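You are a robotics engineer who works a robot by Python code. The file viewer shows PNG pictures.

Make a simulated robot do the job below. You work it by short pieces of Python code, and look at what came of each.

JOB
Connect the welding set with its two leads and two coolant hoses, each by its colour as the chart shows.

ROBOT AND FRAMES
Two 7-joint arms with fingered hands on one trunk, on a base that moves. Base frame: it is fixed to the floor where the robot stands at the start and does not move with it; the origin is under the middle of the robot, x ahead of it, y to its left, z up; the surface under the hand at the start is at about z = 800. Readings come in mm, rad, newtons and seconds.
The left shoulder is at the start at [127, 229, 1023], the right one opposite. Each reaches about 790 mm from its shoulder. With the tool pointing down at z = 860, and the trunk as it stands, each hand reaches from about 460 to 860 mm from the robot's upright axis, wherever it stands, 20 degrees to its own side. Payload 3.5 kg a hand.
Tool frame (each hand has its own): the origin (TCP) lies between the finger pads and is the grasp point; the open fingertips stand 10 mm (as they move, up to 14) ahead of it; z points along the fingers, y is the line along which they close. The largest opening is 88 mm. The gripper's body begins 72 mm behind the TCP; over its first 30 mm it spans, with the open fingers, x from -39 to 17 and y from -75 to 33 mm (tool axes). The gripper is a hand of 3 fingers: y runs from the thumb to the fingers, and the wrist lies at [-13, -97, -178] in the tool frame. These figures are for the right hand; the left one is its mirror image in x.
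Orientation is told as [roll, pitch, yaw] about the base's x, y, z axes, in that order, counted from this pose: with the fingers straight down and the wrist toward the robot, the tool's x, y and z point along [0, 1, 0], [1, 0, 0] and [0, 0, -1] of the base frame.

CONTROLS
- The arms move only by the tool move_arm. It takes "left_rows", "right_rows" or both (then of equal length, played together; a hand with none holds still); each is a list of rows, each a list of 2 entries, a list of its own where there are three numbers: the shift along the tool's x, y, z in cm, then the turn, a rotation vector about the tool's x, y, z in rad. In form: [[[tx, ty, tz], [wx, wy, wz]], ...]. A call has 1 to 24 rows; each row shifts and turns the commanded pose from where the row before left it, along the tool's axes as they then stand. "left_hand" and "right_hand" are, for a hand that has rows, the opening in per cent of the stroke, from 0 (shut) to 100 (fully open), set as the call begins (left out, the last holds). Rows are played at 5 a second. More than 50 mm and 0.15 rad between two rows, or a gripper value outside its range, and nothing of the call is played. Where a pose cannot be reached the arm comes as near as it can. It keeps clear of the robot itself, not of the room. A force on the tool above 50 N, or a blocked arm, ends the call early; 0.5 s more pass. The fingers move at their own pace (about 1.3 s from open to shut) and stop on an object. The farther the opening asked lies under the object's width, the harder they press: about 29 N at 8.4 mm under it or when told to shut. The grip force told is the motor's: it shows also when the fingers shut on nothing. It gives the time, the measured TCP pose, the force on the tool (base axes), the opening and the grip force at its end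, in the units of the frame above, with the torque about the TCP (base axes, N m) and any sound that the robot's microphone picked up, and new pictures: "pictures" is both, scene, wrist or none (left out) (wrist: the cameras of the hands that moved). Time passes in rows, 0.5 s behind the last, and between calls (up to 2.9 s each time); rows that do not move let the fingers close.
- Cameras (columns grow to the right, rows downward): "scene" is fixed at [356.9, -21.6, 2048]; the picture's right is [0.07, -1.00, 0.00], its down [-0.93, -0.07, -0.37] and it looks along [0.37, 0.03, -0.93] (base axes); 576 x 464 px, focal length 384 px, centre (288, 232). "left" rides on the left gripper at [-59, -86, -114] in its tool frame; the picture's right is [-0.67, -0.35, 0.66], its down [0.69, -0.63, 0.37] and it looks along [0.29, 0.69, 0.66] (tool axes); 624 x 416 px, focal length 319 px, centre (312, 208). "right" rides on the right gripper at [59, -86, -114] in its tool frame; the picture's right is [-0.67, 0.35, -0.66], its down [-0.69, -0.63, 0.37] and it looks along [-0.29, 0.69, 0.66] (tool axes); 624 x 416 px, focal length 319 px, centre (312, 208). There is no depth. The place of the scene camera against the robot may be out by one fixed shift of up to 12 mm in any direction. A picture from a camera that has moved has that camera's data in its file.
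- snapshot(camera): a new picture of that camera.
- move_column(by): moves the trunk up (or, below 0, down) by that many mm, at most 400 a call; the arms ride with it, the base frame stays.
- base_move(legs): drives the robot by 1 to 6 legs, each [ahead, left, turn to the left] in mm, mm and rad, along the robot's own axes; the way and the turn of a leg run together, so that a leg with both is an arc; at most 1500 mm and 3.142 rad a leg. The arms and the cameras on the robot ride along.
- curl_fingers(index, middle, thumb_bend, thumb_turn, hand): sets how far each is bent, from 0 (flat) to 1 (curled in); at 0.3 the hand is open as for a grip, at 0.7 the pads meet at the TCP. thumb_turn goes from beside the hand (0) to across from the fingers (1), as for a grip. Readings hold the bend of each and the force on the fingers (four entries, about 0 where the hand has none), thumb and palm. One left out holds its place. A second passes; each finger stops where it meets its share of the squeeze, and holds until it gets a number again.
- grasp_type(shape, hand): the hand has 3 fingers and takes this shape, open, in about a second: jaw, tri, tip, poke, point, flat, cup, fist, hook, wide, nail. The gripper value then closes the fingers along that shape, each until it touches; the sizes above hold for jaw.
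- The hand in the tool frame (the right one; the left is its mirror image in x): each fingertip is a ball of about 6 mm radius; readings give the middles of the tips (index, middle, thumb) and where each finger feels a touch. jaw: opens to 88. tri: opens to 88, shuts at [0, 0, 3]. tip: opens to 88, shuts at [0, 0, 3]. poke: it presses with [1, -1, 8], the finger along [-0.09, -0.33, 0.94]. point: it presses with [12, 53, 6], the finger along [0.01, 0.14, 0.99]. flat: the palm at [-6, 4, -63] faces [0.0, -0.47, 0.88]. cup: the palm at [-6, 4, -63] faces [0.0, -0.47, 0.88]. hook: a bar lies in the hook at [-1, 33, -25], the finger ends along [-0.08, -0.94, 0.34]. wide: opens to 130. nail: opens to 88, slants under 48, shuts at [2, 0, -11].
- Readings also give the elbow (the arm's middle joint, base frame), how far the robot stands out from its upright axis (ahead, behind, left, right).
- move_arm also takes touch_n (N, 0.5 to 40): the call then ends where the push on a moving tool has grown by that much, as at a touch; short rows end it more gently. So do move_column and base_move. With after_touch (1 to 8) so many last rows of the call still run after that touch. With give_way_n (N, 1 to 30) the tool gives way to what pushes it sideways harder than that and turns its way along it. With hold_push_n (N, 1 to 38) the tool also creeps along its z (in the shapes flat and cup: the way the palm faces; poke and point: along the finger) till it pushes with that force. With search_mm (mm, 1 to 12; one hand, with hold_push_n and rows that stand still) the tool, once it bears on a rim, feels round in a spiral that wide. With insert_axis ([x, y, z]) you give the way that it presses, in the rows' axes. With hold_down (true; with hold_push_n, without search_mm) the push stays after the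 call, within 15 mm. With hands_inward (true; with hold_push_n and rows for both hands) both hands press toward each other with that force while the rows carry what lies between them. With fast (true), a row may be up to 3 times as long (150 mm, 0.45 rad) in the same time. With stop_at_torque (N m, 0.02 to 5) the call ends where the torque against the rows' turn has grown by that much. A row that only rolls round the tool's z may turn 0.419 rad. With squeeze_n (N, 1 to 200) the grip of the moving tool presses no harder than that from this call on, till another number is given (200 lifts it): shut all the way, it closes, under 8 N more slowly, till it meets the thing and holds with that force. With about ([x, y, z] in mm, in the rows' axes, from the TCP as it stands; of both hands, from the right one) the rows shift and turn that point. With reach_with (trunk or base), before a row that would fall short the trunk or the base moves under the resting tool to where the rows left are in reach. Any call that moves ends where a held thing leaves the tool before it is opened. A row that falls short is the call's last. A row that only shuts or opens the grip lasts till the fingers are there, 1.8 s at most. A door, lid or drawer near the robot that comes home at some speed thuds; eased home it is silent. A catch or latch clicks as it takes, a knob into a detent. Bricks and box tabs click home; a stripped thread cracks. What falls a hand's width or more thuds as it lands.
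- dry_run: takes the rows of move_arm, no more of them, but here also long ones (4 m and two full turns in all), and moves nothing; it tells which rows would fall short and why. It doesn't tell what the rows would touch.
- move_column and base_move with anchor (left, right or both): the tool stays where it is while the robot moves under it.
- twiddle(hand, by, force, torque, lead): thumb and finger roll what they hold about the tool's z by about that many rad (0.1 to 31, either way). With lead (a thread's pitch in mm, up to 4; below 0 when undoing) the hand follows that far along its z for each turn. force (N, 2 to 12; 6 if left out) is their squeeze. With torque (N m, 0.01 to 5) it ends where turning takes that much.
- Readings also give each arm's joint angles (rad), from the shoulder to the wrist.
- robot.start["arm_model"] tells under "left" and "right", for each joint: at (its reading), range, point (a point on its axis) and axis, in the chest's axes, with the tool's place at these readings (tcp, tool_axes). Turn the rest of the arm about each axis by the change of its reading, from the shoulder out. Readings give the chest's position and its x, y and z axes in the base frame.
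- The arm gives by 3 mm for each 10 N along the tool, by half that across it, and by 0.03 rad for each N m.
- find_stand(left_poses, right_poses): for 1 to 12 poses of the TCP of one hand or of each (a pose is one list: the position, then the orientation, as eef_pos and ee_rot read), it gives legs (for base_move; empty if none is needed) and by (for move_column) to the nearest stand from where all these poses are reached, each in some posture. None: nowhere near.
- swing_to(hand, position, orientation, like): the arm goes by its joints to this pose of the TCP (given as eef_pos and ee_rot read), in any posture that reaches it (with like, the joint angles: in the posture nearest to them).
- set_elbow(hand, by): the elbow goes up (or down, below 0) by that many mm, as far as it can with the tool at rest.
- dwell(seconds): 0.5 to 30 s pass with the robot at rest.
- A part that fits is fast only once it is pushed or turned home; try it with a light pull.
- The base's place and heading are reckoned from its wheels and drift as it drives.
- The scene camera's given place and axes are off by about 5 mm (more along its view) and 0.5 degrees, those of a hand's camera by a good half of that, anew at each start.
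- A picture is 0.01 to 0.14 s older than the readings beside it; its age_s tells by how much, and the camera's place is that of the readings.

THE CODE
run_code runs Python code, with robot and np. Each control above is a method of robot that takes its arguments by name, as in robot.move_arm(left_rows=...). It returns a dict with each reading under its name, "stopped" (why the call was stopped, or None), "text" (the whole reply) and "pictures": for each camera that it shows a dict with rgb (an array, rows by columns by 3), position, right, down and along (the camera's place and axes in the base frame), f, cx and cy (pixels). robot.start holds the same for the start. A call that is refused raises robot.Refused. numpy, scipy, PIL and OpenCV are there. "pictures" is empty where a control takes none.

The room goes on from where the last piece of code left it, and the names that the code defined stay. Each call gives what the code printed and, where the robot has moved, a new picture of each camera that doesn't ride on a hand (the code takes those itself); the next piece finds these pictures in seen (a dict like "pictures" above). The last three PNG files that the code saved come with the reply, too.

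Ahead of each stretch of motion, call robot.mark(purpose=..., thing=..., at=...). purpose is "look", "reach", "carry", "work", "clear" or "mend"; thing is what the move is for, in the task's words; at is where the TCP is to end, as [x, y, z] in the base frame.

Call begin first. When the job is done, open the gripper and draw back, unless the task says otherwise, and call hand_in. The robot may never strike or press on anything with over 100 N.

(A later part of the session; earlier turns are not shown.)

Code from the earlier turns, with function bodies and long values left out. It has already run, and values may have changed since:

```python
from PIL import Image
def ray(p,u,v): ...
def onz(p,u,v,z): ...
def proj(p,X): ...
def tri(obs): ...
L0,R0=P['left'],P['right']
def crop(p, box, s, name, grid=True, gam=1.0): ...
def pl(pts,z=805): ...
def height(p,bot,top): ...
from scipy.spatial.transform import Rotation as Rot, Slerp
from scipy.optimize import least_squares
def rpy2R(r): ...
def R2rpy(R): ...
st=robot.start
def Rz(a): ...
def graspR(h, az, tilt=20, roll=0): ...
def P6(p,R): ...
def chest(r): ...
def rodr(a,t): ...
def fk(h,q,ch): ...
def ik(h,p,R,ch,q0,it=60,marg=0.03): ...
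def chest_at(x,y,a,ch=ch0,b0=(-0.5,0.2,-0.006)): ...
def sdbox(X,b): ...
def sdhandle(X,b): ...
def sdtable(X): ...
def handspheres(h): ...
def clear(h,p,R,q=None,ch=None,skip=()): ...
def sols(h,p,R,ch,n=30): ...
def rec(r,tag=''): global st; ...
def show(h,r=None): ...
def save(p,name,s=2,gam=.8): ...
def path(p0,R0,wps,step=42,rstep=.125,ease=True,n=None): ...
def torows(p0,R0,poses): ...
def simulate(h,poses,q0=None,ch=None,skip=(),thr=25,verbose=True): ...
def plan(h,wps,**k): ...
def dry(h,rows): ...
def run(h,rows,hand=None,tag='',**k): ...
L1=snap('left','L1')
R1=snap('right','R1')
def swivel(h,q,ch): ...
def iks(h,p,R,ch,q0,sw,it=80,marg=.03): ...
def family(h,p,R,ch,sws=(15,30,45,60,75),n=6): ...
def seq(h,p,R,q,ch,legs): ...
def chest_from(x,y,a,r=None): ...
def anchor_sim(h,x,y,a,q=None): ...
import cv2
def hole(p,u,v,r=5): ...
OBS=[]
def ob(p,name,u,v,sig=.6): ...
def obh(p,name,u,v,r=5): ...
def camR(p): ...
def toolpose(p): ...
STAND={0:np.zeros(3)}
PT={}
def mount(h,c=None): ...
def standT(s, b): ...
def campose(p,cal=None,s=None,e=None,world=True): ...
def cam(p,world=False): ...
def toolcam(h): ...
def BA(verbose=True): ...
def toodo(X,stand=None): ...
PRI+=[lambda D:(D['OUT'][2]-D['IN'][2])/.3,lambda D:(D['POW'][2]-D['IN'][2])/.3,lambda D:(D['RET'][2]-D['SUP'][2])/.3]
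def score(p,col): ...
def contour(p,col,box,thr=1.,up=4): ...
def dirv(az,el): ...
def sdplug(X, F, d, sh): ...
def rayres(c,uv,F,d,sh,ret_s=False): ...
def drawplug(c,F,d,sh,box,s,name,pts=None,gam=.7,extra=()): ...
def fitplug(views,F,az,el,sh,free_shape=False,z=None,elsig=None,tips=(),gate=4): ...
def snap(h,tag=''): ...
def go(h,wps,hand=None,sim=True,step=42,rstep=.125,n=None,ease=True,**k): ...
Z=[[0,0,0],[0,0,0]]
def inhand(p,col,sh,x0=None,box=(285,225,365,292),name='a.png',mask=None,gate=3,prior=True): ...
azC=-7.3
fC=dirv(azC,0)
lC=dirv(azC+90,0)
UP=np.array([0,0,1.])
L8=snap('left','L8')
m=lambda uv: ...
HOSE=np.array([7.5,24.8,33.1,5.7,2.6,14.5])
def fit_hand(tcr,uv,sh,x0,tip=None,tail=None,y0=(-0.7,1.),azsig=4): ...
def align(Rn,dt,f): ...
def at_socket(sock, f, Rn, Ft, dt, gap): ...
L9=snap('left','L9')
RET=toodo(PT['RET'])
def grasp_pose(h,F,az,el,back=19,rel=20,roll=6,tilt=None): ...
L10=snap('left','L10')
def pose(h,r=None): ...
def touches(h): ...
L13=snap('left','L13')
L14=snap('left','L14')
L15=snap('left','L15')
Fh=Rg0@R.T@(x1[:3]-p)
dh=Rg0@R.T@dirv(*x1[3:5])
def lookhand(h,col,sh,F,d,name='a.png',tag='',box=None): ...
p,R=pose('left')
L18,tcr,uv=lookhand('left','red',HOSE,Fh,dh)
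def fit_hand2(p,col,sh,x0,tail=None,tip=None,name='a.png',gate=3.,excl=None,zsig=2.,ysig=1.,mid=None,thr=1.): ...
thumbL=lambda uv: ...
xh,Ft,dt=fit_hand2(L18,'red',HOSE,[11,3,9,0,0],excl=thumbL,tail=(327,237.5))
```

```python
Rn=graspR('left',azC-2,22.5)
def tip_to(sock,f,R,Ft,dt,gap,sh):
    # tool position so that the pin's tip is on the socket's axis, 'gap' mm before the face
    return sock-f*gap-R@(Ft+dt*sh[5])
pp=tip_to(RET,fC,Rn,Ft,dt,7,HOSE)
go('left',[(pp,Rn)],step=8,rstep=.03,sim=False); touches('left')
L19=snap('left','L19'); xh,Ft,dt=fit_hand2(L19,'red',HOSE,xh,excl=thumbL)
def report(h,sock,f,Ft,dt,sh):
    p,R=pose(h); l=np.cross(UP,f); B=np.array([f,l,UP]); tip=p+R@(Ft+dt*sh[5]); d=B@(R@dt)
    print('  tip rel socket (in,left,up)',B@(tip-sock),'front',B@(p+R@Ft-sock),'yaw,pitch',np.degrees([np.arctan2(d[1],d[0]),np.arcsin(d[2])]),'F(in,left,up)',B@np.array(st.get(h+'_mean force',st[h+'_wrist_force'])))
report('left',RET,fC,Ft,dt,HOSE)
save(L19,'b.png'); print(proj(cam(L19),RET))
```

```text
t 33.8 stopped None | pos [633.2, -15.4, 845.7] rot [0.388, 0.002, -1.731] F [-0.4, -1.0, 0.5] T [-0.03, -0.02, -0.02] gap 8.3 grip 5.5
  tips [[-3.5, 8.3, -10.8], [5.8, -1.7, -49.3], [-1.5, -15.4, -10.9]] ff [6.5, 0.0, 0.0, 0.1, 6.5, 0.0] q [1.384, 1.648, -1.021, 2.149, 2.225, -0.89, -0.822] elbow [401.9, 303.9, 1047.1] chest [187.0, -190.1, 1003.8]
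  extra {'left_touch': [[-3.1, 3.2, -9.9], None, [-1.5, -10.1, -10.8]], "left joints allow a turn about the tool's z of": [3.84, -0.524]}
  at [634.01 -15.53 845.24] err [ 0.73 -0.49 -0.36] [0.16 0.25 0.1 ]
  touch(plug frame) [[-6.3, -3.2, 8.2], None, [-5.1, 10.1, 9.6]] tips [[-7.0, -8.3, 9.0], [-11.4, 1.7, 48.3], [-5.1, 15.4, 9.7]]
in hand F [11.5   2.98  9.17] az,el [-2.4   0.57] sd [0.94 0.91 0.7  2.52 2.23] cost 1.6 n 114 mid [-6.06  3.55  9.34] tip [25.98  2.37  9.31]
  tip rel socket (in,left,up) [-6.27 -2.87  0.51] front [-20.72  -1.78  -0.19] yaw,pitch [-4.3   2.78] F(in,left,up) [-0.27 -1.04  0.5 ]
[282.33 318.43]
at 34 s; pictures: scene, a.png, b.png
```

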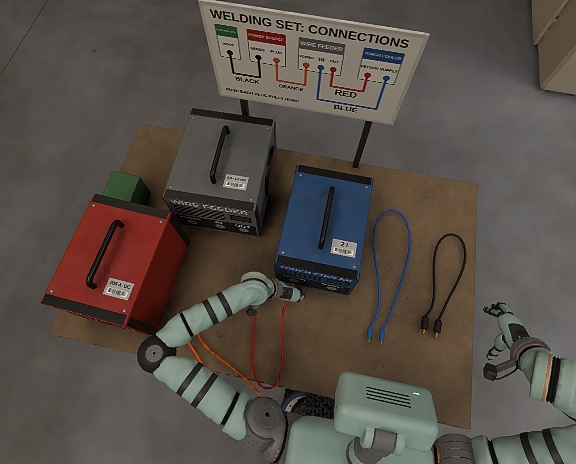

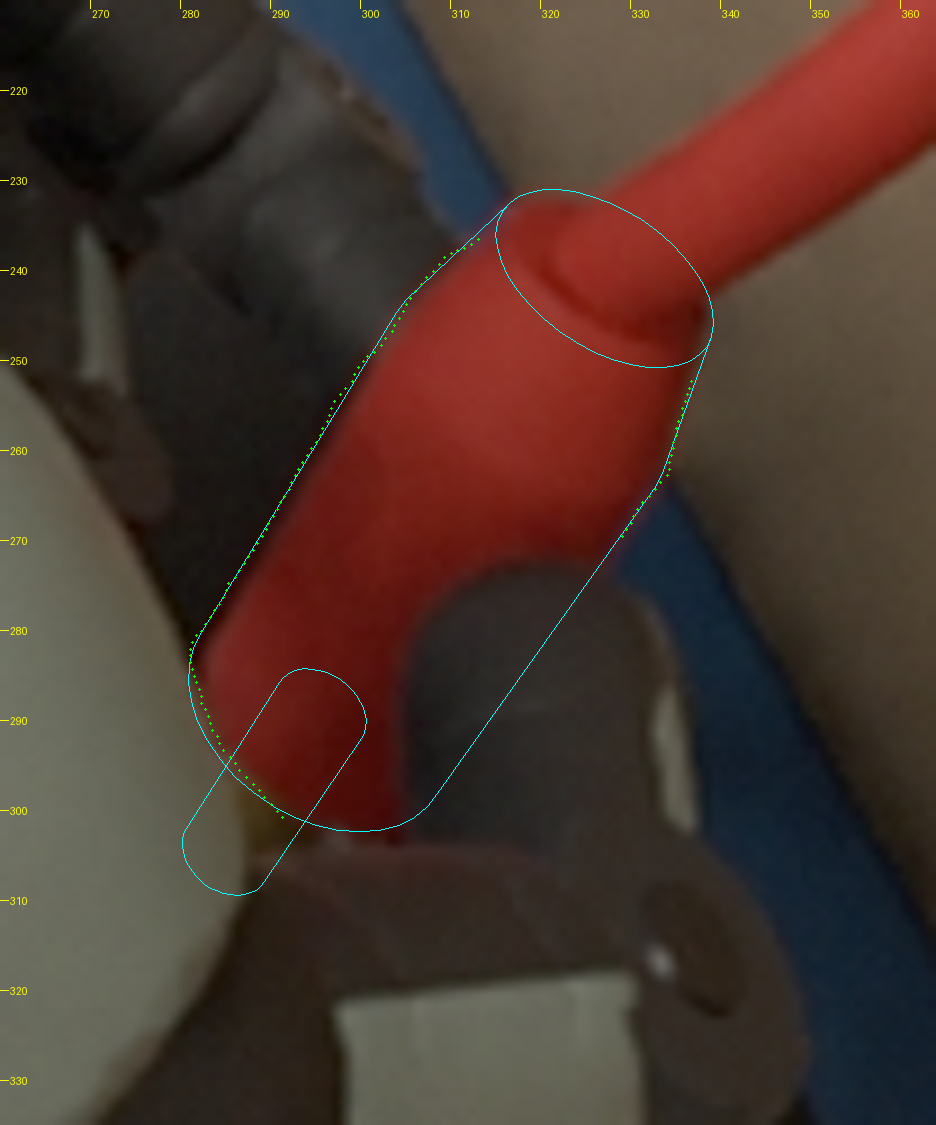

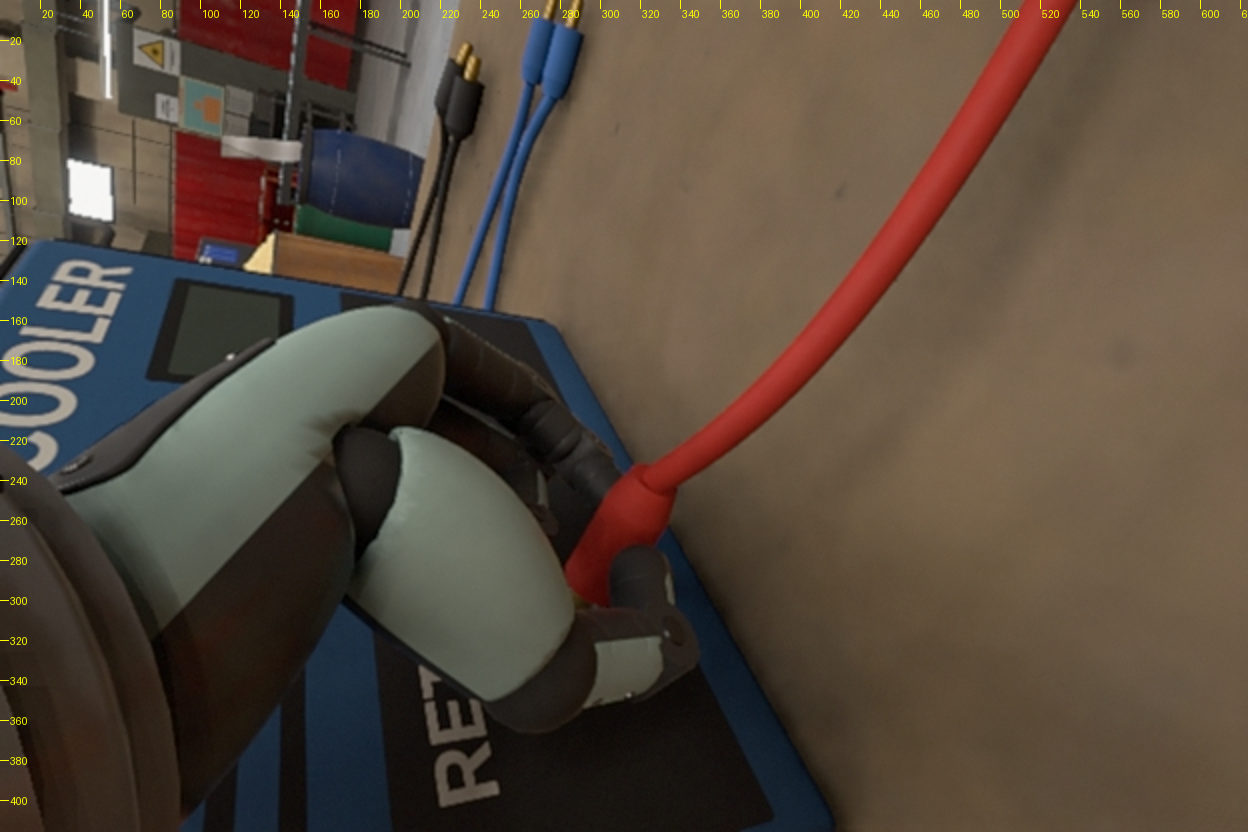

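```python
robot.mark(purpose='work',thing='push the red hose plug into the cooler RETURN socket',at=[655,-16,846])
Rn=graspR('left',azC+0.5,22)
go('left',[(tip_to(RET,fC,Rn,Ft,dt,3.5,HOSE),Rn),(tip_to(RET,fC,Rn,Ft,dt,-9,HOSE),Rn)],step=3,rstep=.03,sim=False,touch_n=3); touches('left')
L20=snap('left','L20'); xh,Ft,dt=fit_hand2(L20,'red',HOSE,xh,excl=thumbL); report('left',RET,fC,Ft,dt,HOSE)
```

```text
t 35.7 stopped stopped in row 7 (left hand): the force on the tool changed by as much as was asked; the commanded pose now lies on the row's line, as far along as the tool got | pos [643.8, -14.5, 845.3] rot [0.385, 0.0, -1.687] F [-0.6, 0.6, -0.3] T [0.0, -0.03, 0.0] gap 8.7 grip 7.5
  tips [[-3.4, 7.6, -10.6], [5.8, -1.7, -49.3], [-1.5, -15.4, -10.9]] ff [7.8, 0.0, 0.1, 0.1, 7.8, 0.0] q [1.393, 1.63, -1.026, 2.126, 2.192, -0.888, -0.77] elbow [406.2, 301.0, 1044.9] chest [186.8, -190.1, 1003.8]
  extra {'left_touch': [[-3.0, 4.3, -10.6], None, [-1.8, -11.3, -10.7]], "left joints allow a turn about the tool's z of": [3.84, -0.524], 'stopped in row 7 (left hand)': "the force on the tool changed by as much as was asked; the commanded pose now lies on the row's line, as far along as the tool got"}
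  at [644.39 -14.2  845.66] err [-5.04  1.52  0.82] [ 0.02 -0.09  0.06]
  touch(plug frame) [[-6.4, -4.3, 8.9], None, [-5.4, 11.3, 9.4]] tips [[-6.8, -7.6, 8.8], [-11.4, 1.7, 48.3], [-5.1, 15.4, 9.7]]
in hand F [11.03  3.16  9.12] az,el [-3.7 -0.8] sd [0.89 0.8  0.62 2.75 2.55] cost 4.7 n 113 mid [-5.98  3.9   9.26] tip [25.5   2.23  8.91]
  tip rel socket (in,left,up) [3.32 0.74 0.45] front [-11.15   1.54   0.12] yaw,pitch [-3.15  1.28] F(in,left,up) [-0.67  0.52 -0.3 ]
at 36 s; pictures: scene, a.png
```

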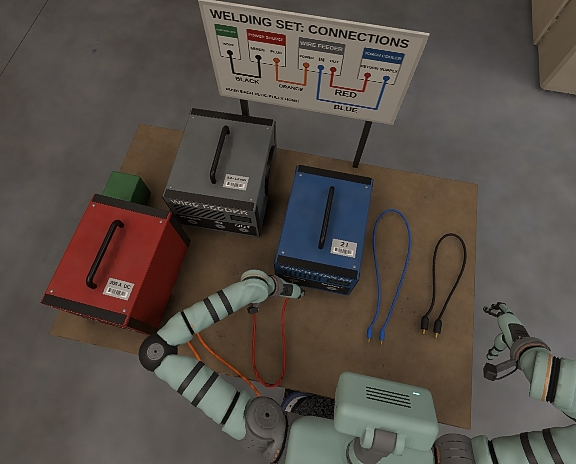

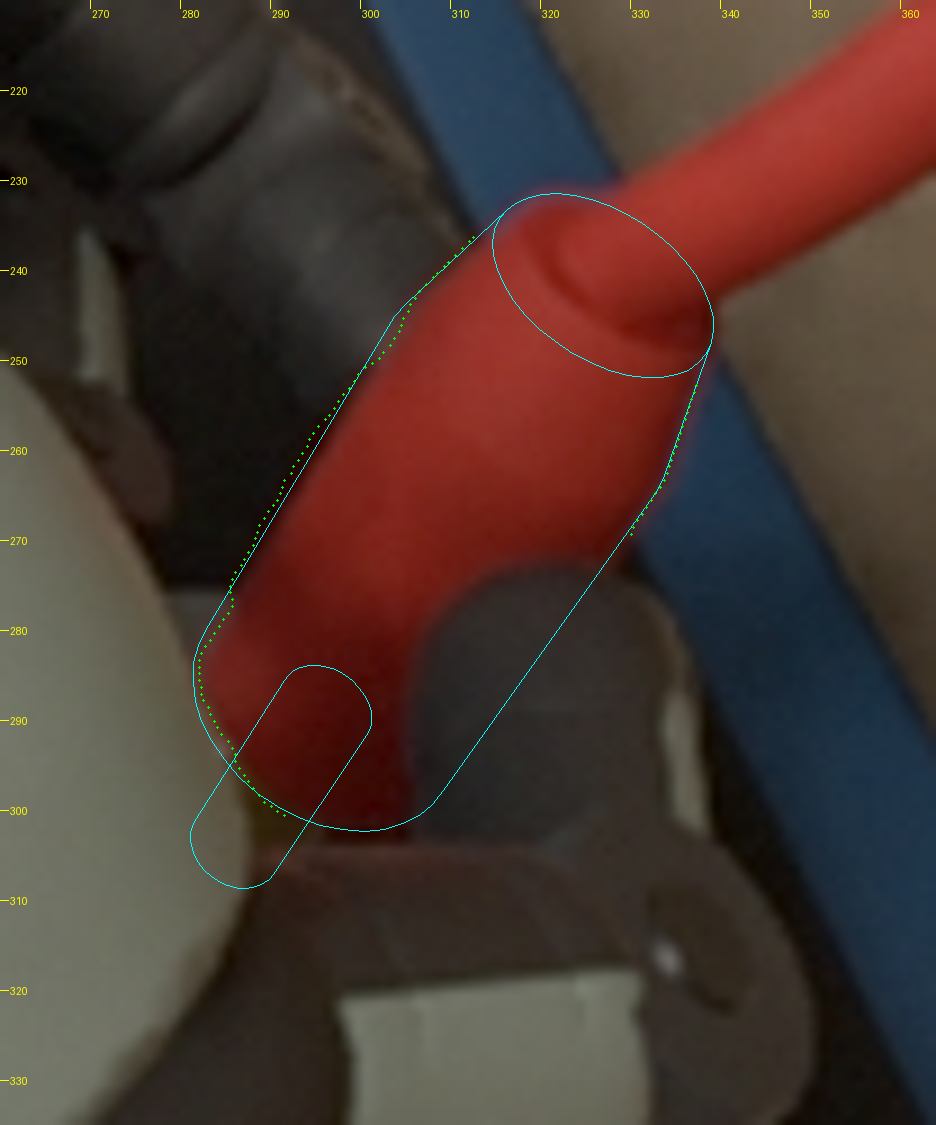

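```python
def line(h,v,n,**k):
    p,R=pose(h); rows=[[(R.T@np.array(v)/10/n).tolist(),[0,0,0]] for _ in range(n)]
    rows+=k.pop('post',[]); rows=k.pop('pre',[])+rows
    r=run(h,rows,**k); touches(h); return r
line('left',fC*13-lC*.8,6,hand=0,squeeze_n=20,touch_n=8)
L21=snap('left','L21'); xh,Ft,dt=fit_hand2(L21,'red',HOSE,xh,excl=thumbL); report('left',RET,fC,Ft,dt,HOSE)
```

```text
t 37.1 stopped stopped in row 4 (left hand): the force on the tool changed by as much as was asked; the commanded pose now lies on the row's line, as far along as the tool got | pos [645.7, -14.5, 845.0] rot [0.385, 0.0, -1.687] F [-7.2, 0.7, -2.1] T [-0.02, -0.05, 0.05] gap 7.8 grip 20.1
  tips [[-4.3, 6.4, -12.5], [5.8, -1.7, -49.3], [-2.2, -14.0, -11.0]] ff [19.4, 0.1, 0.0, 0.1, 19.0, 0.0] q [1.391, 1.621, -1.025, 2.117, 2.19, -0.892, -0.77] elbow [411.0, 300.1, 1045.7] chest [186.9, -190.6, 1002.7]
  extra {'left_touch': [[-1.6, 4.4, -9.4], None, [-1.6, -10.9, -11.2]], "left joints allow a turn about the tool's z of": [3.84, -0.524], 'stopped in row 4 (left hand)': "the force on the tool changed by as much as was asked; the commanded pose now lies on the row's line, as far along as the tool got"}
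  touch(plug frame) [[-4.7, -4.4, 8.3], None, [-5.3, 10.9, 10.0]] tips [[-8.3, -6.4, 10.3], [-11.4, 1.7, 48.3], [-5.8, 14.0, 9.6]]
in hand F [10.13  3.64  9.88] az,el [-2.17  0.43] sd [0.97 0.93 0.73 3.11 2.84] cost 5.1 n 122 mid [-7.07  3.8   9.93] tip [24.62  3.09  9.99]
  tip rel socket (in,left,up) [3.84 1.24 1.14] front [-10.64   1.63   0.52] yaw,pitch [-1.54  2.45] F(in,left,up) [-7.23 -0.22 -2.1 ]
at 37 s; pictures: scene, a.png
```

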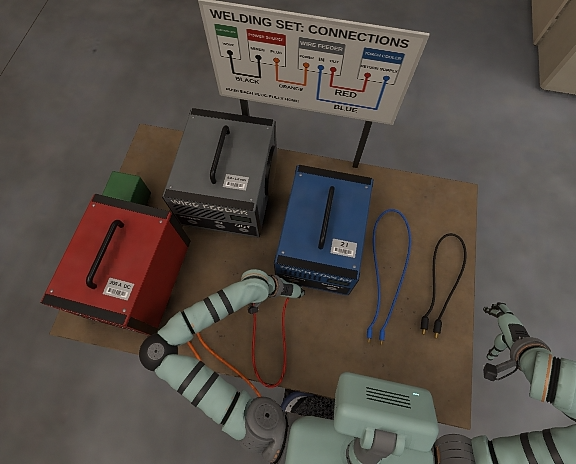

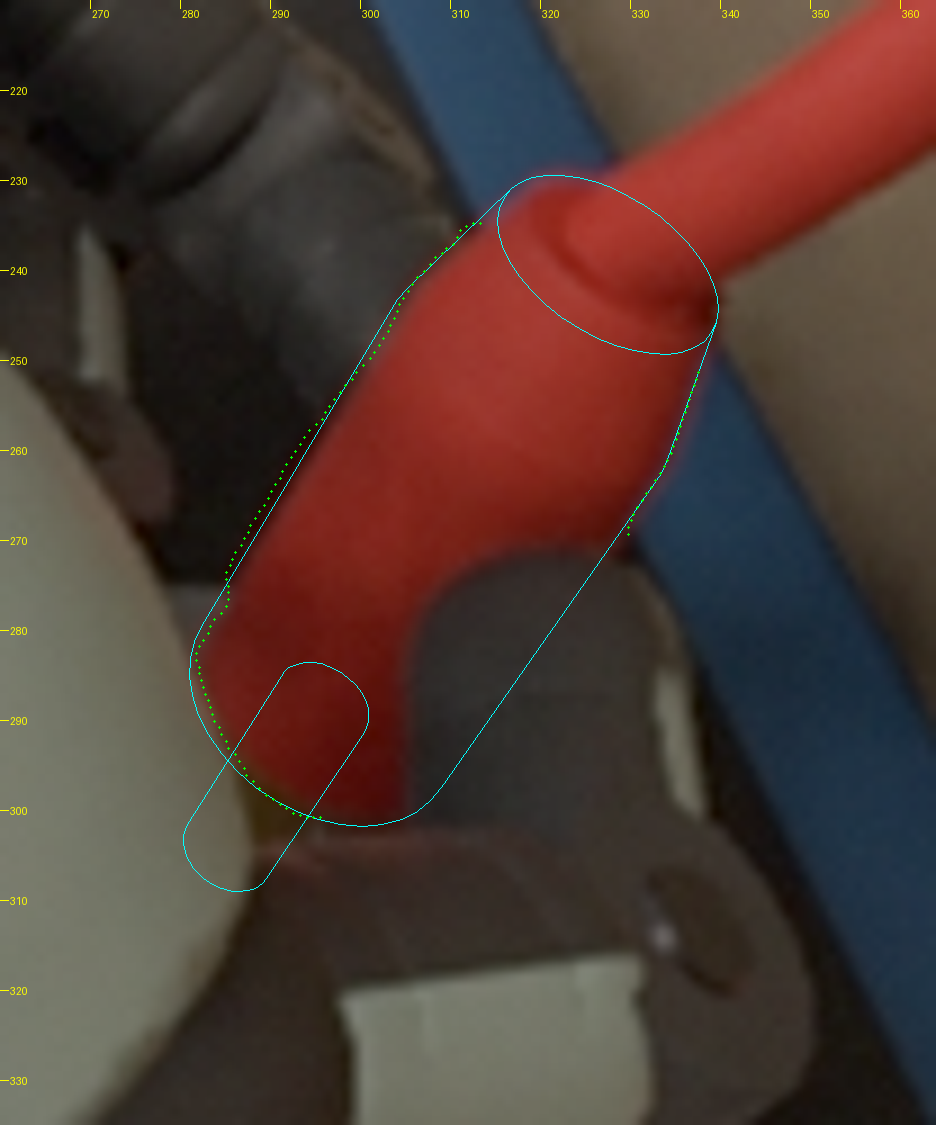

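```python
p,R=pose('left'); row=lambda v:[(R.T@np.array(v)/10).tolist(),[0,0,0]]
run('left',[row(-fC*3),row(-lC*1.3-UP*1.3)]); report('left',RET,fC,Ft,dt,HOSE)
line('left',fC*14,7,touch_n=10)
L22=snap('left','L22'); xh,Ft,dt=fit_hand2(L22,'red',HOSE,xh,excl=thumbL); report('left',RET,fC,Ft,dt,HOSE)
```

```text
t 38.0 stopped None | pos [644.0, -15.6, 843.9] rot [0.385, 0.002, -1.689] F [0.4, -0.6, -0.9] T [0.02, -0.02, -0.01] gap 7.7 grip 8.9
  tips [[-3.7, 6.7, -11.6], [5.8, -1.7, -49.3], [-0.4, -13.7, -12.4]] ff [13.9, 0.0, 0.1, 0.0, 13.8, 0.0] q [1.389, 1.625, -1.025, 2.128, 2.182, -0.887, -0.763] elbow [411.0, 300.1, 1045.7] chest [187.6, -189.8, 1004.4]
  extra {'left_touch': [[-4.2, 4.0, -11.4], None, [-1.5, -10.4, -10.5]], "left joints allow a turn about the tool's z of": [3.84, -0.524]}
  tip rel socket (in,left,up) [2.09 0.21 0.44] front [-12.39   0.63  -0.19] yaw,pitch [-1.66  2.47] F(in,left,up) [ 0.47 -0.54 -0.9 ]
t 39.5 stopped stopped in row 4 (left hand): the force on the tool changed by as much as was asked; the commanded pose now lies on the row's line, as far along as the tool got | pos [645.7, -17.0, 843.4] rot [0.385, 0.002, -1.689] F [-7.2, -0.6, -1.7] T [-0.02, -0.06, -0.01] gap 7.8 grip 20.3
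  tips [[-3.6, 7.7, -10.5], [5.8, -1.7, -49.3], [-2.6, -14.0, -12.4]] ff [20.8, 0.0, 0.1, 0.1, 18.7, 0.1] q [1.388, 1.613, -1.025, 2.117, 2.176, -0.89, -0.761] elbow [408.9, 299.9, 1043.9] chest [186.7, -190.0, 1003.9]
  extra {'left_touch': [[-1.3, 4.1, -10.3], None, [-1.7, -9.8, -11.6]], "left joints allow a turn about the tool's z of": [3.84, -0.524], 'stopped in row 4 (left hand)': "the force on the tool changed by as much as was asked; the commanded pose now lies on the row's line, as far along as the tool got"}
  touch(plug frame) [[-4.7, -4.1, 9.2], None, [-5.6, 9.8, 10.3]] tips [[-7.0, -7.7, 8.6], [-11.4, 1.7, 48.3], [-6.7, 14.0, 10.8]]
in hand F [ 9.79  2.66 10.78] az,el [-3.36  4.67] sd [0.97 0.9  0.77 3.2  3.34] cost 4.6 n 134 mid [-6.83  3.15  9.7 ] tip [24.22  1.82 11.96]
  tip rel socket (in,left,up) [ 3.98 -2.63  1.57] front [-10.4   -1.9   -0.13] yaw,pitch [-2.9   6.73] F(in,left,up) [-7.07 -1.51 -1.7 ]
at 40 s; pictures: scene, a.png
```

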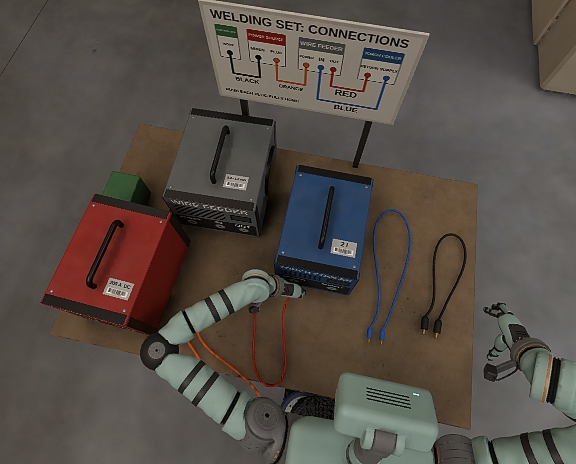

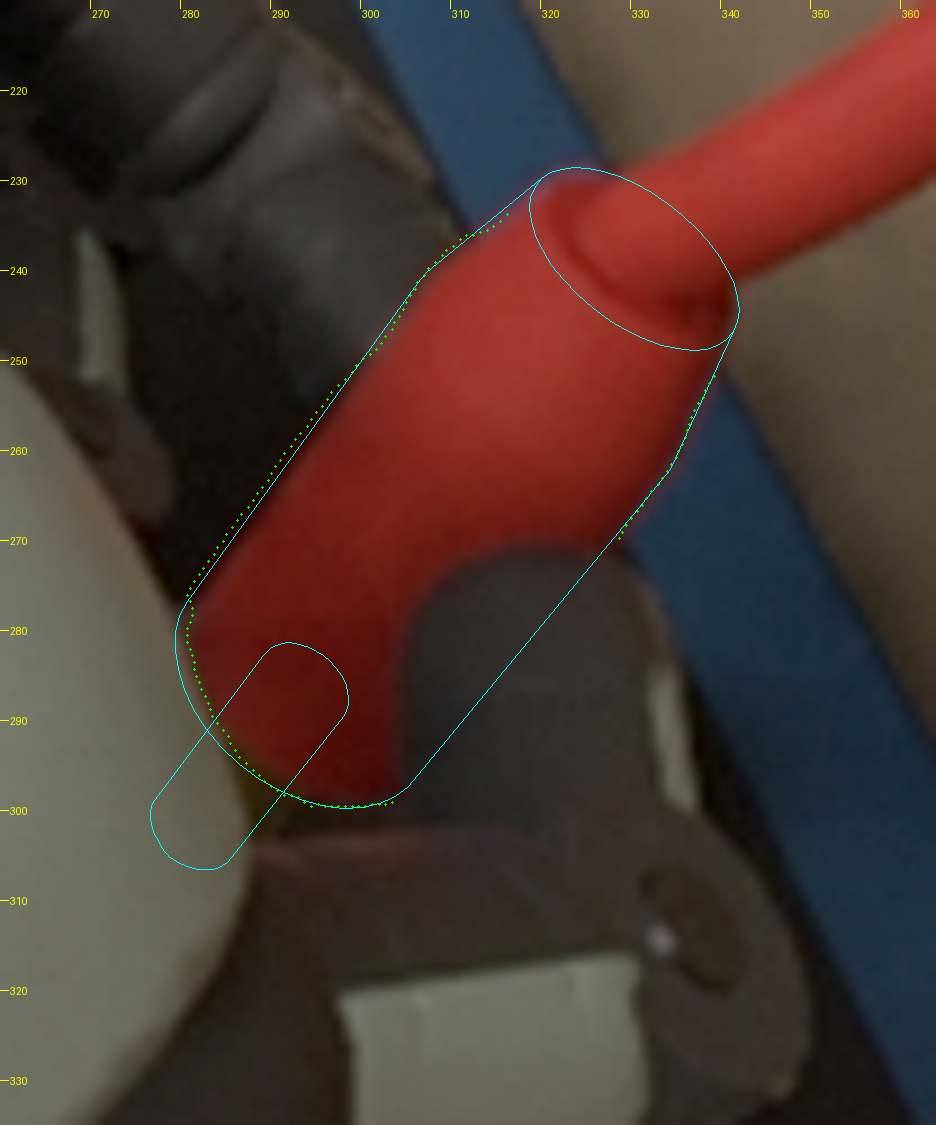

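```python
def handmask(p):
    m=np.ones((416,624),np.uint8)
    tc=toolcam('left'); tp=p['tips']*([1,1,1] if p['h']=='left' else [-1,1,1])
    poly=np.array([(0,215),(30,238),(110,168),(140,162),(200,143),(230,152),(285,172),(320,205),(300,230),(298,290),(305,345),(270,372),(235,355),(172,305),(160,330),(95,416),(0,416)],np.int32)
    cv2.fillPoly(m,[poly],0)
    i,mi,t=[tuple(int(v) for v in proj(tc,x)) for x in tp]
    cv2.line(m,(280,195),i,0,44); cv2.line(m,(255,215),mi,0,40); cv2.line(m,(285,325),t,0,66)
    if tp[2][2]<-6: cv2.line(m,(270,345),(335,325),0,62)
    if p['h']=='right': m=m[:,::-1]; m=np.roll(m,8,1); m[150:,-8:]=0; m[:,:8]=1; m=cv2.erode(m.copy(),np.ones((9,9)))
    return m
def rectify(c,O,az,ext,res=.5,mask=None):
    # picture of the vertical plane through O; a runs to the right (seen from the front), b up
    r=-dirv(az+90,0); a=np.arange(ext[0],ext[1],res); b=np.arange(ext[3],ext[2],-res)
    X=O+a[None,:,None]*r+b[:,None,None]*UP; q=X-c['position']; z=q@c['along']
    u=(c['cx']+c['f']*(q@c['right'])/z-.5).astype(np.float32); v=(c['cy']+c['f']*(q@c['down'])/z-.5).astype(np.float32)
    im=cv2.remap(c['rgb'],u,v,cv2.INTER_CUBIC); m=cv2.remap(np.ones(c['rgb'].shape[:2],np.uint8) if mask is None else mask,u,v,cv2.INTER_NEAREST)*(z>20)
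    return im,m.astype(np.uint8)
pics=[L0,R0,L1,R1,L8,L9,L13,L14,L18,L19,L21,L22]
ims=[]
for p in pics:
    im,m=rectify(cam(p,True),PT['RET'],azC,(-70,190,-62,150),.5,handmask(p)); ims.append(((255*(im/255.)**.7)*(.35+.65*m[...,None])).astype(np.uint8))
Image.fromarray(np.vstack([np.hstack(ims[i:i+3]) for i in range(0,12,3)])).save('a.png')
```

```text
at 40 s; pictures: a.png
```

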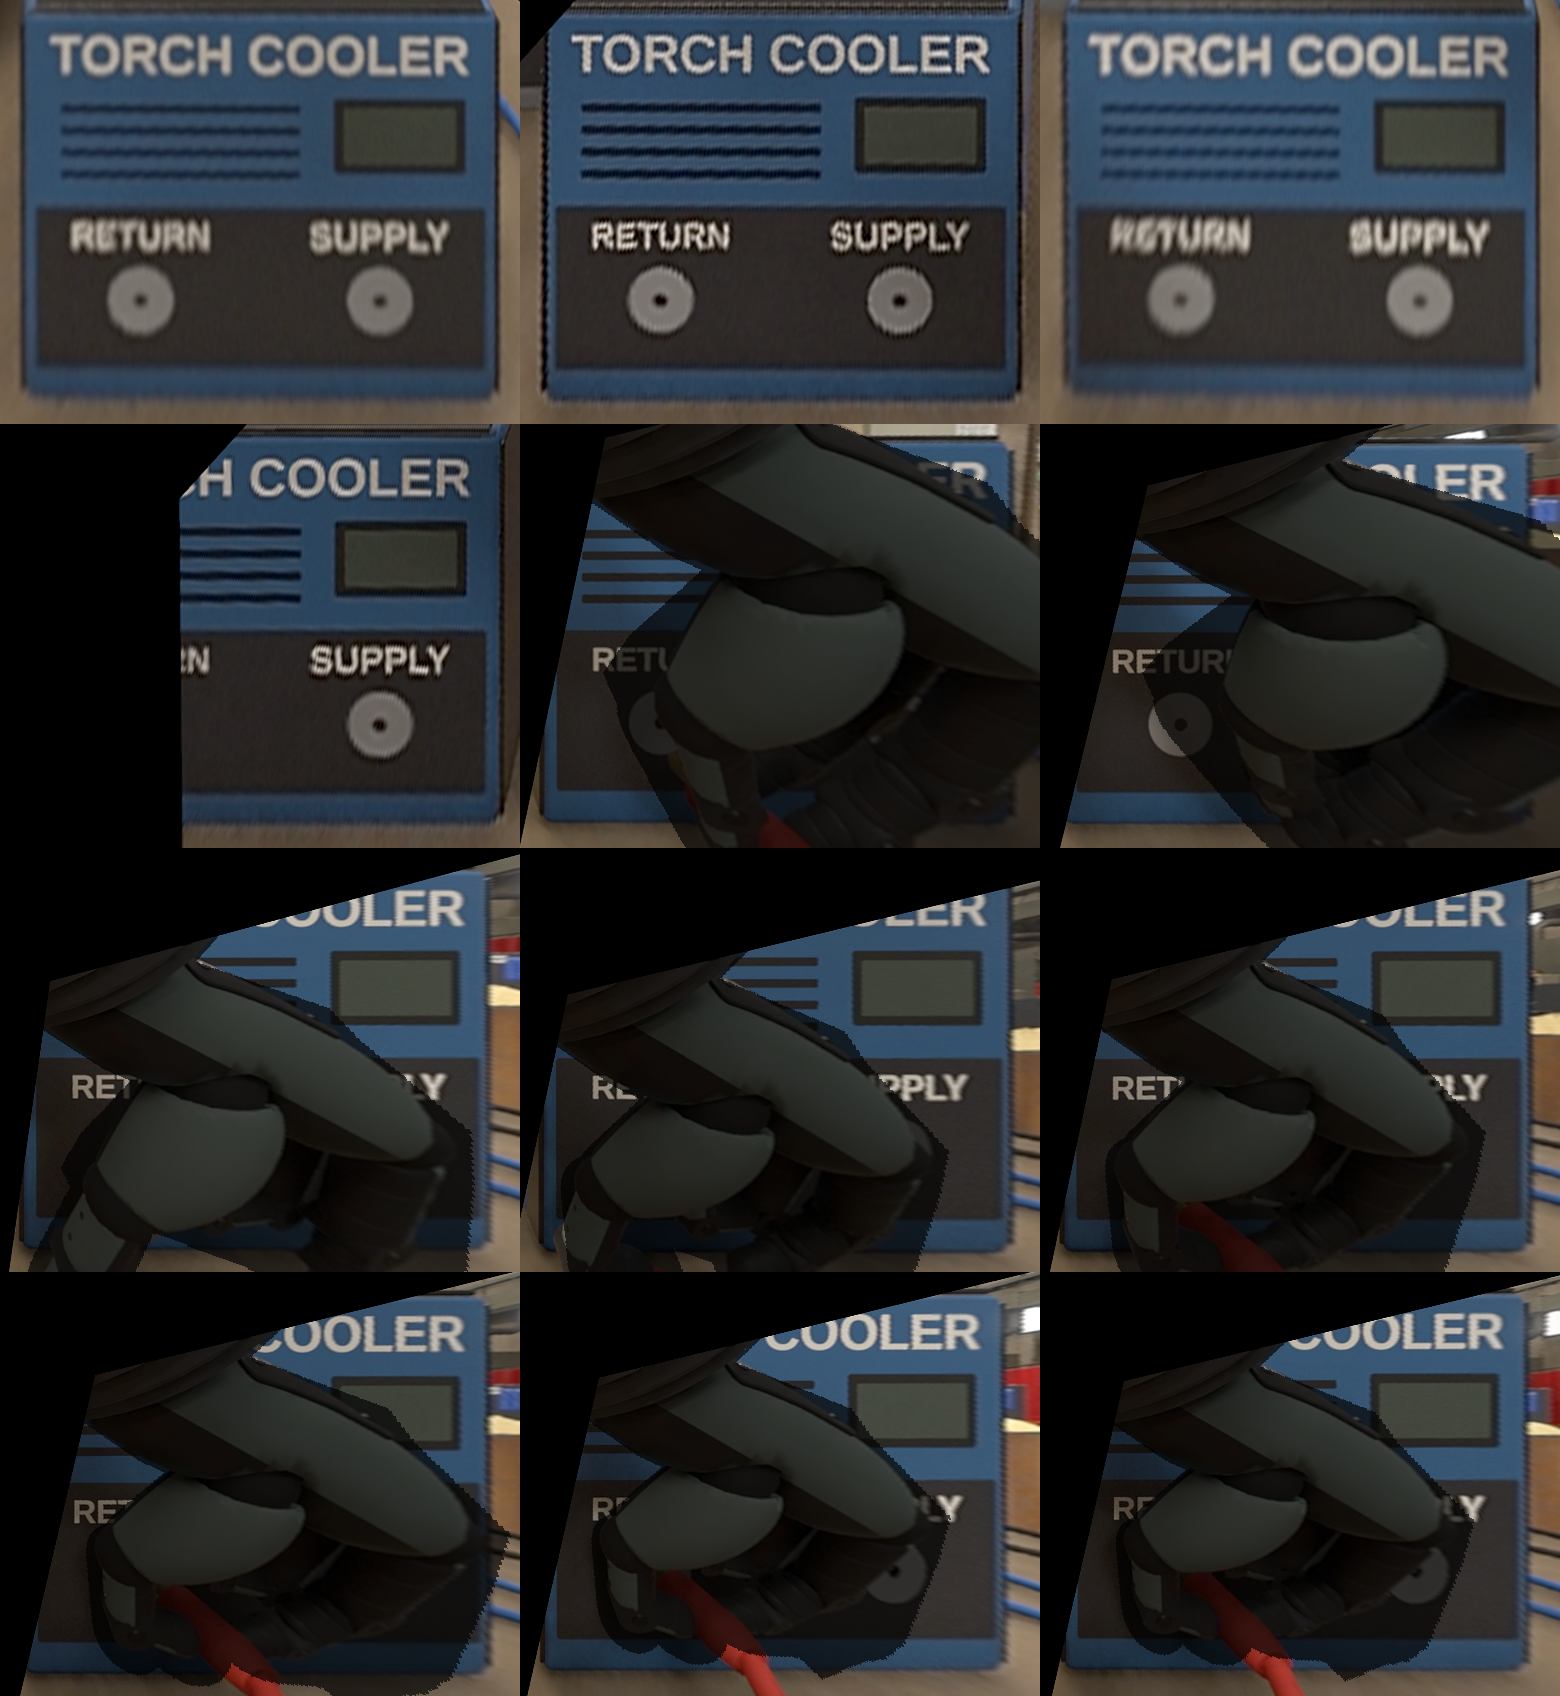

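```python
def gray(im): return im.astype(np.float32)@np.array([.33,.33,.34],np.float32)
class Face:
    def __init__(s,name,O,az,ext,ref,feats):
        s.name,s.O,s.az,s.ext,s.feats=name,np.array(O),az,ext,feats; s.res=.5
        s.ref,s.rm=rectify(cam(ref,True),s.O,az,ext,s.res,handmask(ref)); s.ref=gray(s.ref); s.add(ref,True)
    def X(s,a,b): return s.O-dirv(s.az+90,0)*a+UP*b
    def add(s,p,isref=False,sr=10,minc=.86):
        c=cam(p,True); im,m=rectify(c,s.O,s.az,s.ext,s.res,handmask(p)); im=cv2.GaussianBlur(gray(im),(0,0),1.6); ref=cv2.GaussianBlur(s.ref,(0,0),1.2); n=0
        OBS[:]=[o for o in OBS if not(o[0] is p and o[1].startswith(s.name+'_'))]
        for k,(a,b,hw) in enumerate(s.feats):
            j=int(round((a-s.ext[0])/s.res)); i=int(round((s.ext[3]-b)/s.res)); w=int(hw/s.res)
            if min(i,j)<w+sr or i+w+sr>=im.shape[0] or j+w+sr>=im.shape[1]: continue
            if not s.rm[i-w:i+w+1,j-w:j+w+1].all(): continue
            cc=cv2.matchTemplate(im[i-w-sr:i+w+sr+1,j-w-sr:j+w+sr+1],ref[i-w:i+w+1,j-w:j+w+1],cv2.TM_CCOEFF_NORMED)
            y,x=np.unravel_index(cc.argmax(),cc.shape)
            if cc.max()<minc or min(y,x)<1 or max(y,x)>2*sr-1: continue
            ii,jj=i+y-sr,j+x-sr
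            if not m[ii-w:ii+w+1,jj-w:jj+w+1].all(): continue
            dy=y-sr+.5*(cc[y-1,x]-cc[y+1,x])/(cc[y-1,x]-2*cc[y,x]+cc[y+1,x]); dx=x-sr+.5*(cc[y,x-1]-cc[y,x+1])/(cc[y,x-1]-2*cc[y,x]+cc[y,x+1])
            if isref: dx=dy=0
            u,v=proj(c,s.X(s.ext[0]+(j+dx)*s.res,s.ext[3]-(i+dy)*s.res)); nm=f'{s.name}_{k}'
            sc=c['f']/np.linalg.norm(s.X(a,b)-c['position'])
            ob(p,nm,u,v,.3+.3*sc); PT.setdefault(nm,s.X(a,b)); n+=1
        return n
featsC=[(-51,46,6),(-51,-33,6),(172,46,6),(172,-33,6),(-39,63,5),(-39,74,5),(-39,85,5),(-39,96,5),(80,63,5),(80,74,5),(80,85,5),(80,96,5),(98,100,6),(162,100,6),(98,64,6),(162,64,6),
(-30,32,8),(-18,32,8),(28,32,8),(92,32,8),(148,32,8),(153,122,12),(130,122,12),(108,122,12),(70,122,12),(20,122,12),(-32,122,12)]
FC=Face('c',PT['RET'],azC,(-75,195,-62,150),R0,featsC)
for p in [L0,L1,R1,L8,L9,L10,L13,L14,L15,L18,L19,L20,L21,L22]: print(p.get('tag'),FC.add(p),end='; ')
def plane_prior(name,sig=.4):
    def g(D):
        X=np.array([v for k,v in D.items() if k.startswith(name+'_')]); Y=X[:,:2]-X[:,:2].mean(0); a=(Y[:,0]@Y[:,1])/(Y[:,1]@Y[:,1]); return (Y[:,0]-a*Y[:,1])/sig
    return g
PRI.append(plane_prior('c'))
import time; t0=time.time(); BA(); print(time.time()-t0)
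X=np.array([v for k,v in PT.items() if k.startswith('c_')]); co=np.polyfit(X[:,1],X[:,0],1); print('az',-np.degrees(np.arctan(co[0])),'ring proud',np.polyval(co,PT['RET'][1])-PT['RET'][0],np.polyval(co,PT['SUP'][1])-PT['SUP'][0])
for n in('RET','SUP','OUT','IN','POW'): print(n,toodo(PT[n]))
for p in (L19,L20,L21,L22): print(p['tag'],p['e'])
```

```text
None 26; L1 24; R1 16; L8 2; L9 0; L10 6; L13 7; L14 9; L15 7;  9; L19 4; L20 6; L21 3; L22 5; cost 26.1 rms 0.15 CAL {'left': array([-2.01, -1.13, -0.34,  1.42,  0.27, -1.3 ]), 'right': array([-1.95,  0.39, -0.41, -3.47,  4.33, -2.72]), 'scene': array([  2.3 ,   1.73, -15.13,  -1.65,   0.39,  -3.73])} STAND {0: array([0., 0., 0.]), 1: array([-0.16, -0.13, -0.52]), 2: array([-1.26,  0.37, -2.49])}
big []
4.837713956832886
az -7.251948624453886 ring proud 0.3588337495941687 0.4412238024142425
RET [667.61 -16.09 853.93]
SUP [ 652.67 -135.23  853.98]
OUT [825.31 162.27 853.59]
IN [832.18 242.03 853.57]
POW [840.36 336.7  853.56]
L19 [ 0.09  0.18  0.85 -0.79  0.01  0.08]
L20 [-0.28 -0.47  0.07 -0.28  0.11  0.01]
L21 [-0.37  0.11 -0.19  0.44 -0.42 -0.38]
L22 [ 0.05  0.03 -0.34  0.23  0.1  -0.02]
at 40 s; pictures: none, as the robot has not moved
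```

```python
RET=toodo(PT['RET']); azC=-7.25+np.degrees(-STAND[2][2]/1000)*0; fC=dirv(azC,0); lC=dirv(azC+90,0)
def picpose(p):
    t,R=toolpose(p); e=p.get('e',np.zeros(6)); return t+e[:3],Rot.from_rotvec(e[3:]/1000).as_matrix()@R
def rel(p,sock,f,Ft,dt,sh):
    t,R=picpose(p); B=np.array([f,np.cross(UP,f),UP]); d=B@(R@dt); tip=B@(t+R@(Ft+dt*sh[5])-sock)
    print('  ',p['tag'],'tip rel socket (in,left,up)',tip,'front',B@(t+R@Ft-sock),'yaw,pitch',np.degrees([np.arctan2(d[1],d[0]),np.arcsin(d[2])])); return tip
for p in (L19,L20,L21,L22):
    xh,Ft,dt=fit_hand2(p,'red',HOSE,xh,excl=thumbL); rel(p,RET,fC,Ft,dt,HOSE)
crop(L22,(255,255,325,325),14,'b.png',gam=.45); crop(L20,(255,255,325,325),14,'c.png',gam=.45)
```

```text
in hand F [11.05  3.27  9.53] az,el [-1.68  1.16] sd [0.94 0.97 0.75 3.16 2.85] cost 1.6 n 114 mid [-6.06  3.55  9.34] tip [25.54  2.84  9.82]
   L19 tip rel socket (in,left,up) [-7.29 -1.56  2.51] front [-21.74  -0.64   1.66] yaw,pitch [-3.65  3.38]
in hand F [10.59  3.43  9.46] az,el [-3.16 -0.36] sd [0.99 0.93 0.72 3.   2.73] cost 4.9 n 113 mid [-5.98  3.9   9.26] tip [25.07  2.63  9.37]
   L20 tip rel socket (in,left,up) [1.74 1.61 2.44] front [-12.74   2.3    2.  ] yaw,pitch [-2.74  1.75]
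in hand F [ 9.66  3.94 10.25] az,el [-1.54  0.94] sd [0.99 0.95 0.74 3.24 2.95] cost 5.2 n 123 mid [-7.07  3.8   9.93] tip [24.15  3.55 10.49]
   L21 tip rel socket (in,left,up) [1.61 2.13 2.88] front [-12.86   2.38   2.14] yaw,pitch [-0.99  2.94]
in hand F [ 9.37  2.91 11.13] az,el [-2.83  5.17] sd [1.01 0.93 0.8  3.3  3.46] cost 4.8 n 135 mid [-6.83  3.15  9.7 ] tip [23.8   2.2  12.43]
   L22 tip rel socket (in,left,up) [ 2.58 -1.88  3.07] front [-11.8   -1.26   1.24] yaw,pitch [-2.47  7.23]
at 40 s; pictures: a.png, b.png, c.png
```

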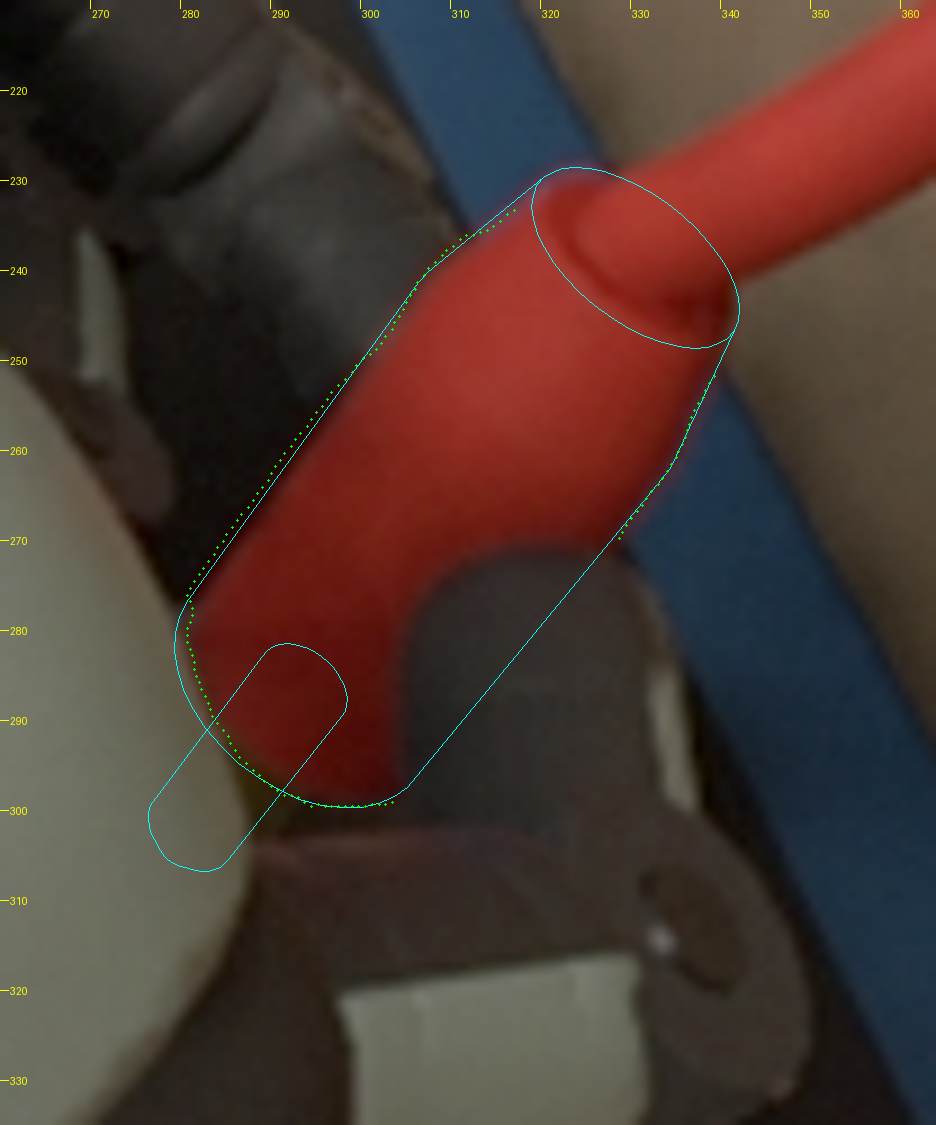

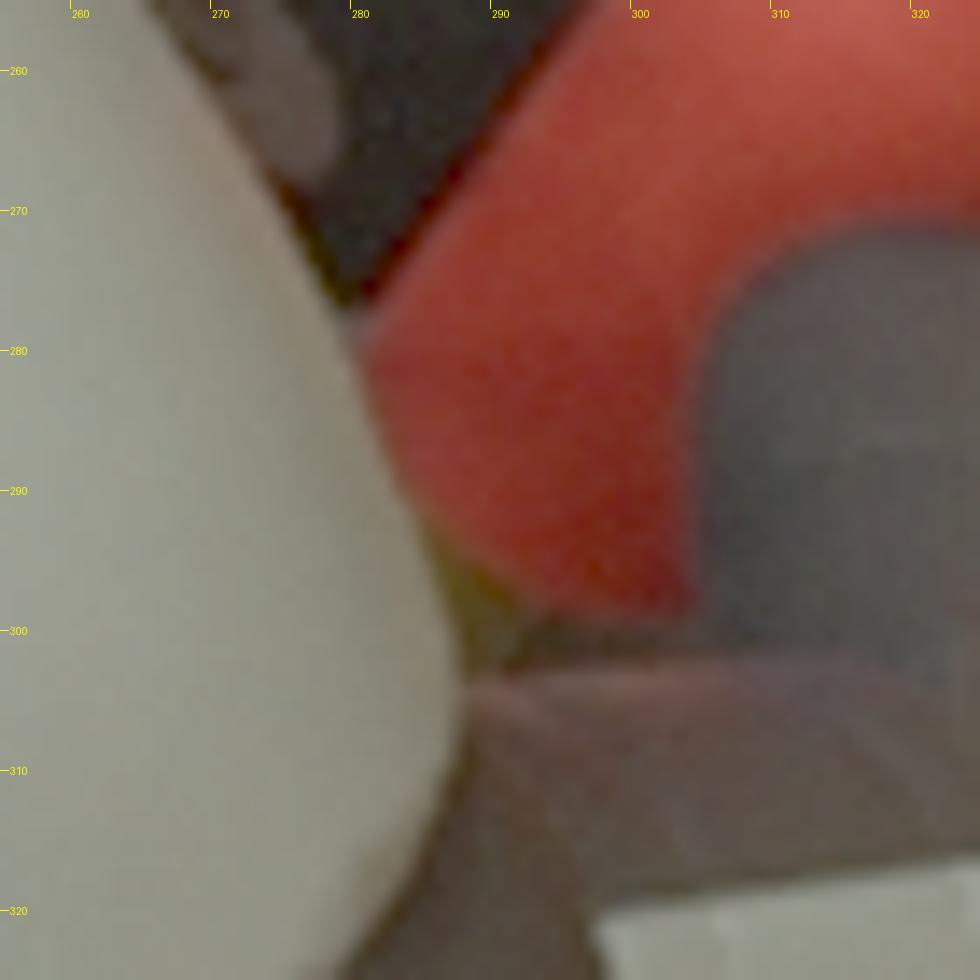

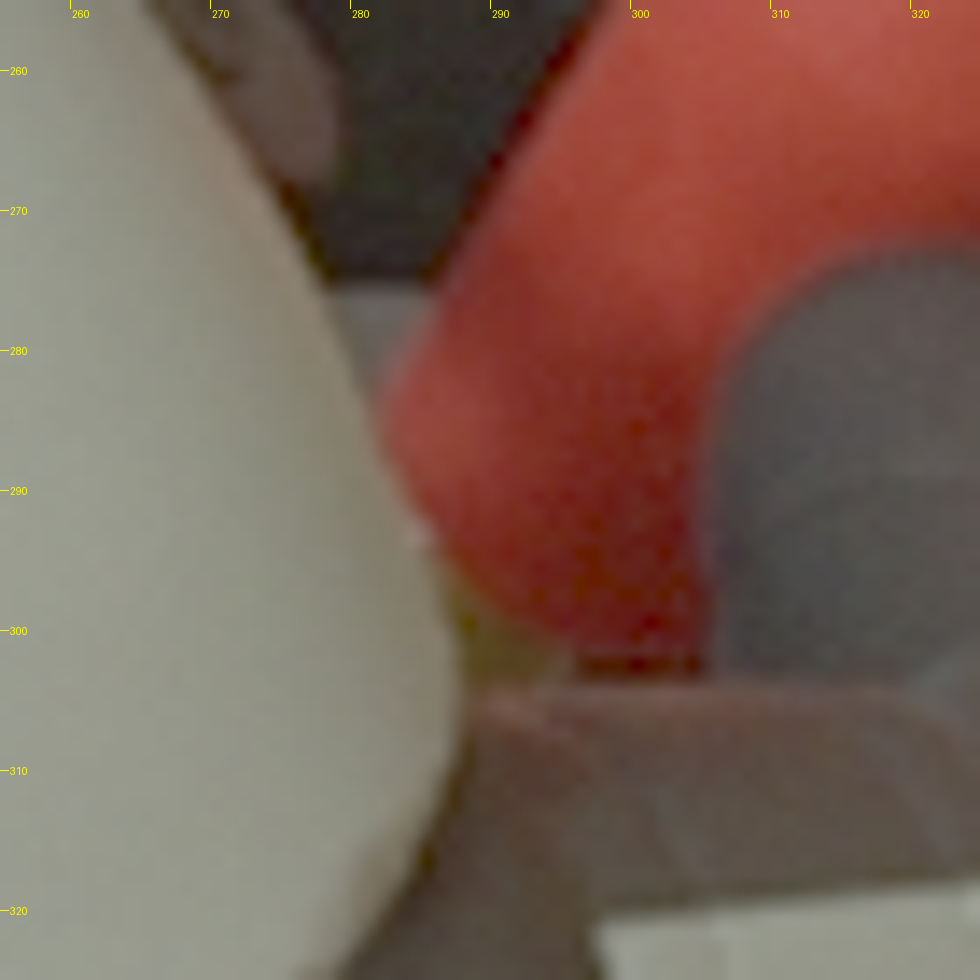

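```python
p,R=pose('left')
run('left',[row(-fC*3.5),row(-fC*1.+lC*1.7-UP*2.9)],hand=0,squeeze_n=14)
L23=snap('left','L23'); xh,Ft,dt=fit_hand2(L23,'red',HOSE,xh,excl=thumbL); FC.add(L23); BA(False); RET=toodo(PT['RET']); tip=rel(L23,RET,fC,Ft,dt,HOSE)
```

```text
t 40.6 stopped None | pos [644.1, -15.9, 839.7] rot [0.385, 0.002, -1.687] F [-1.0, -0.1, 0.4] T [0.03, 0.0, 0.0] gap 7.9 grip 6.4
  tips [[-3.2, 7.6, -9.8], [7.0, -1.7, -50.5], [-1.0, -13.4, -10.6]] ff [8.6, 0.0, 0.1, 0.1, 8.5, 0.0] q [1.377, 1.621, -1.025, 2.128, 2.171, -0.878, -0.768] elbow [408.7, 303.2, 1041.1] chest [187.6, -190.5, 1003.6]
  extra {'left_touch': [[-2.9, 3.9, -10.5], None, [-0.9, -10.3, -10.6]], "left joints allow a turn about the tool's z of": [3.84, -0.349]}
in hand F [10.42  2.72 10.95] az,el [-2.89  7.36] sd [1.01 0.99 0.83 3.55 3.77] cost 4.0 n 126 mid [-5.46  2.9   8.87] tip [24.78  1.99 12.81]
   L23 tip rel socket (in,left,up) [ 0.93 -0.23  0.25] front [-13.37   0.39  -2.08] yaw,pitch [-2.46  9.28]
at 41 s; pictures: scene, a.png
```

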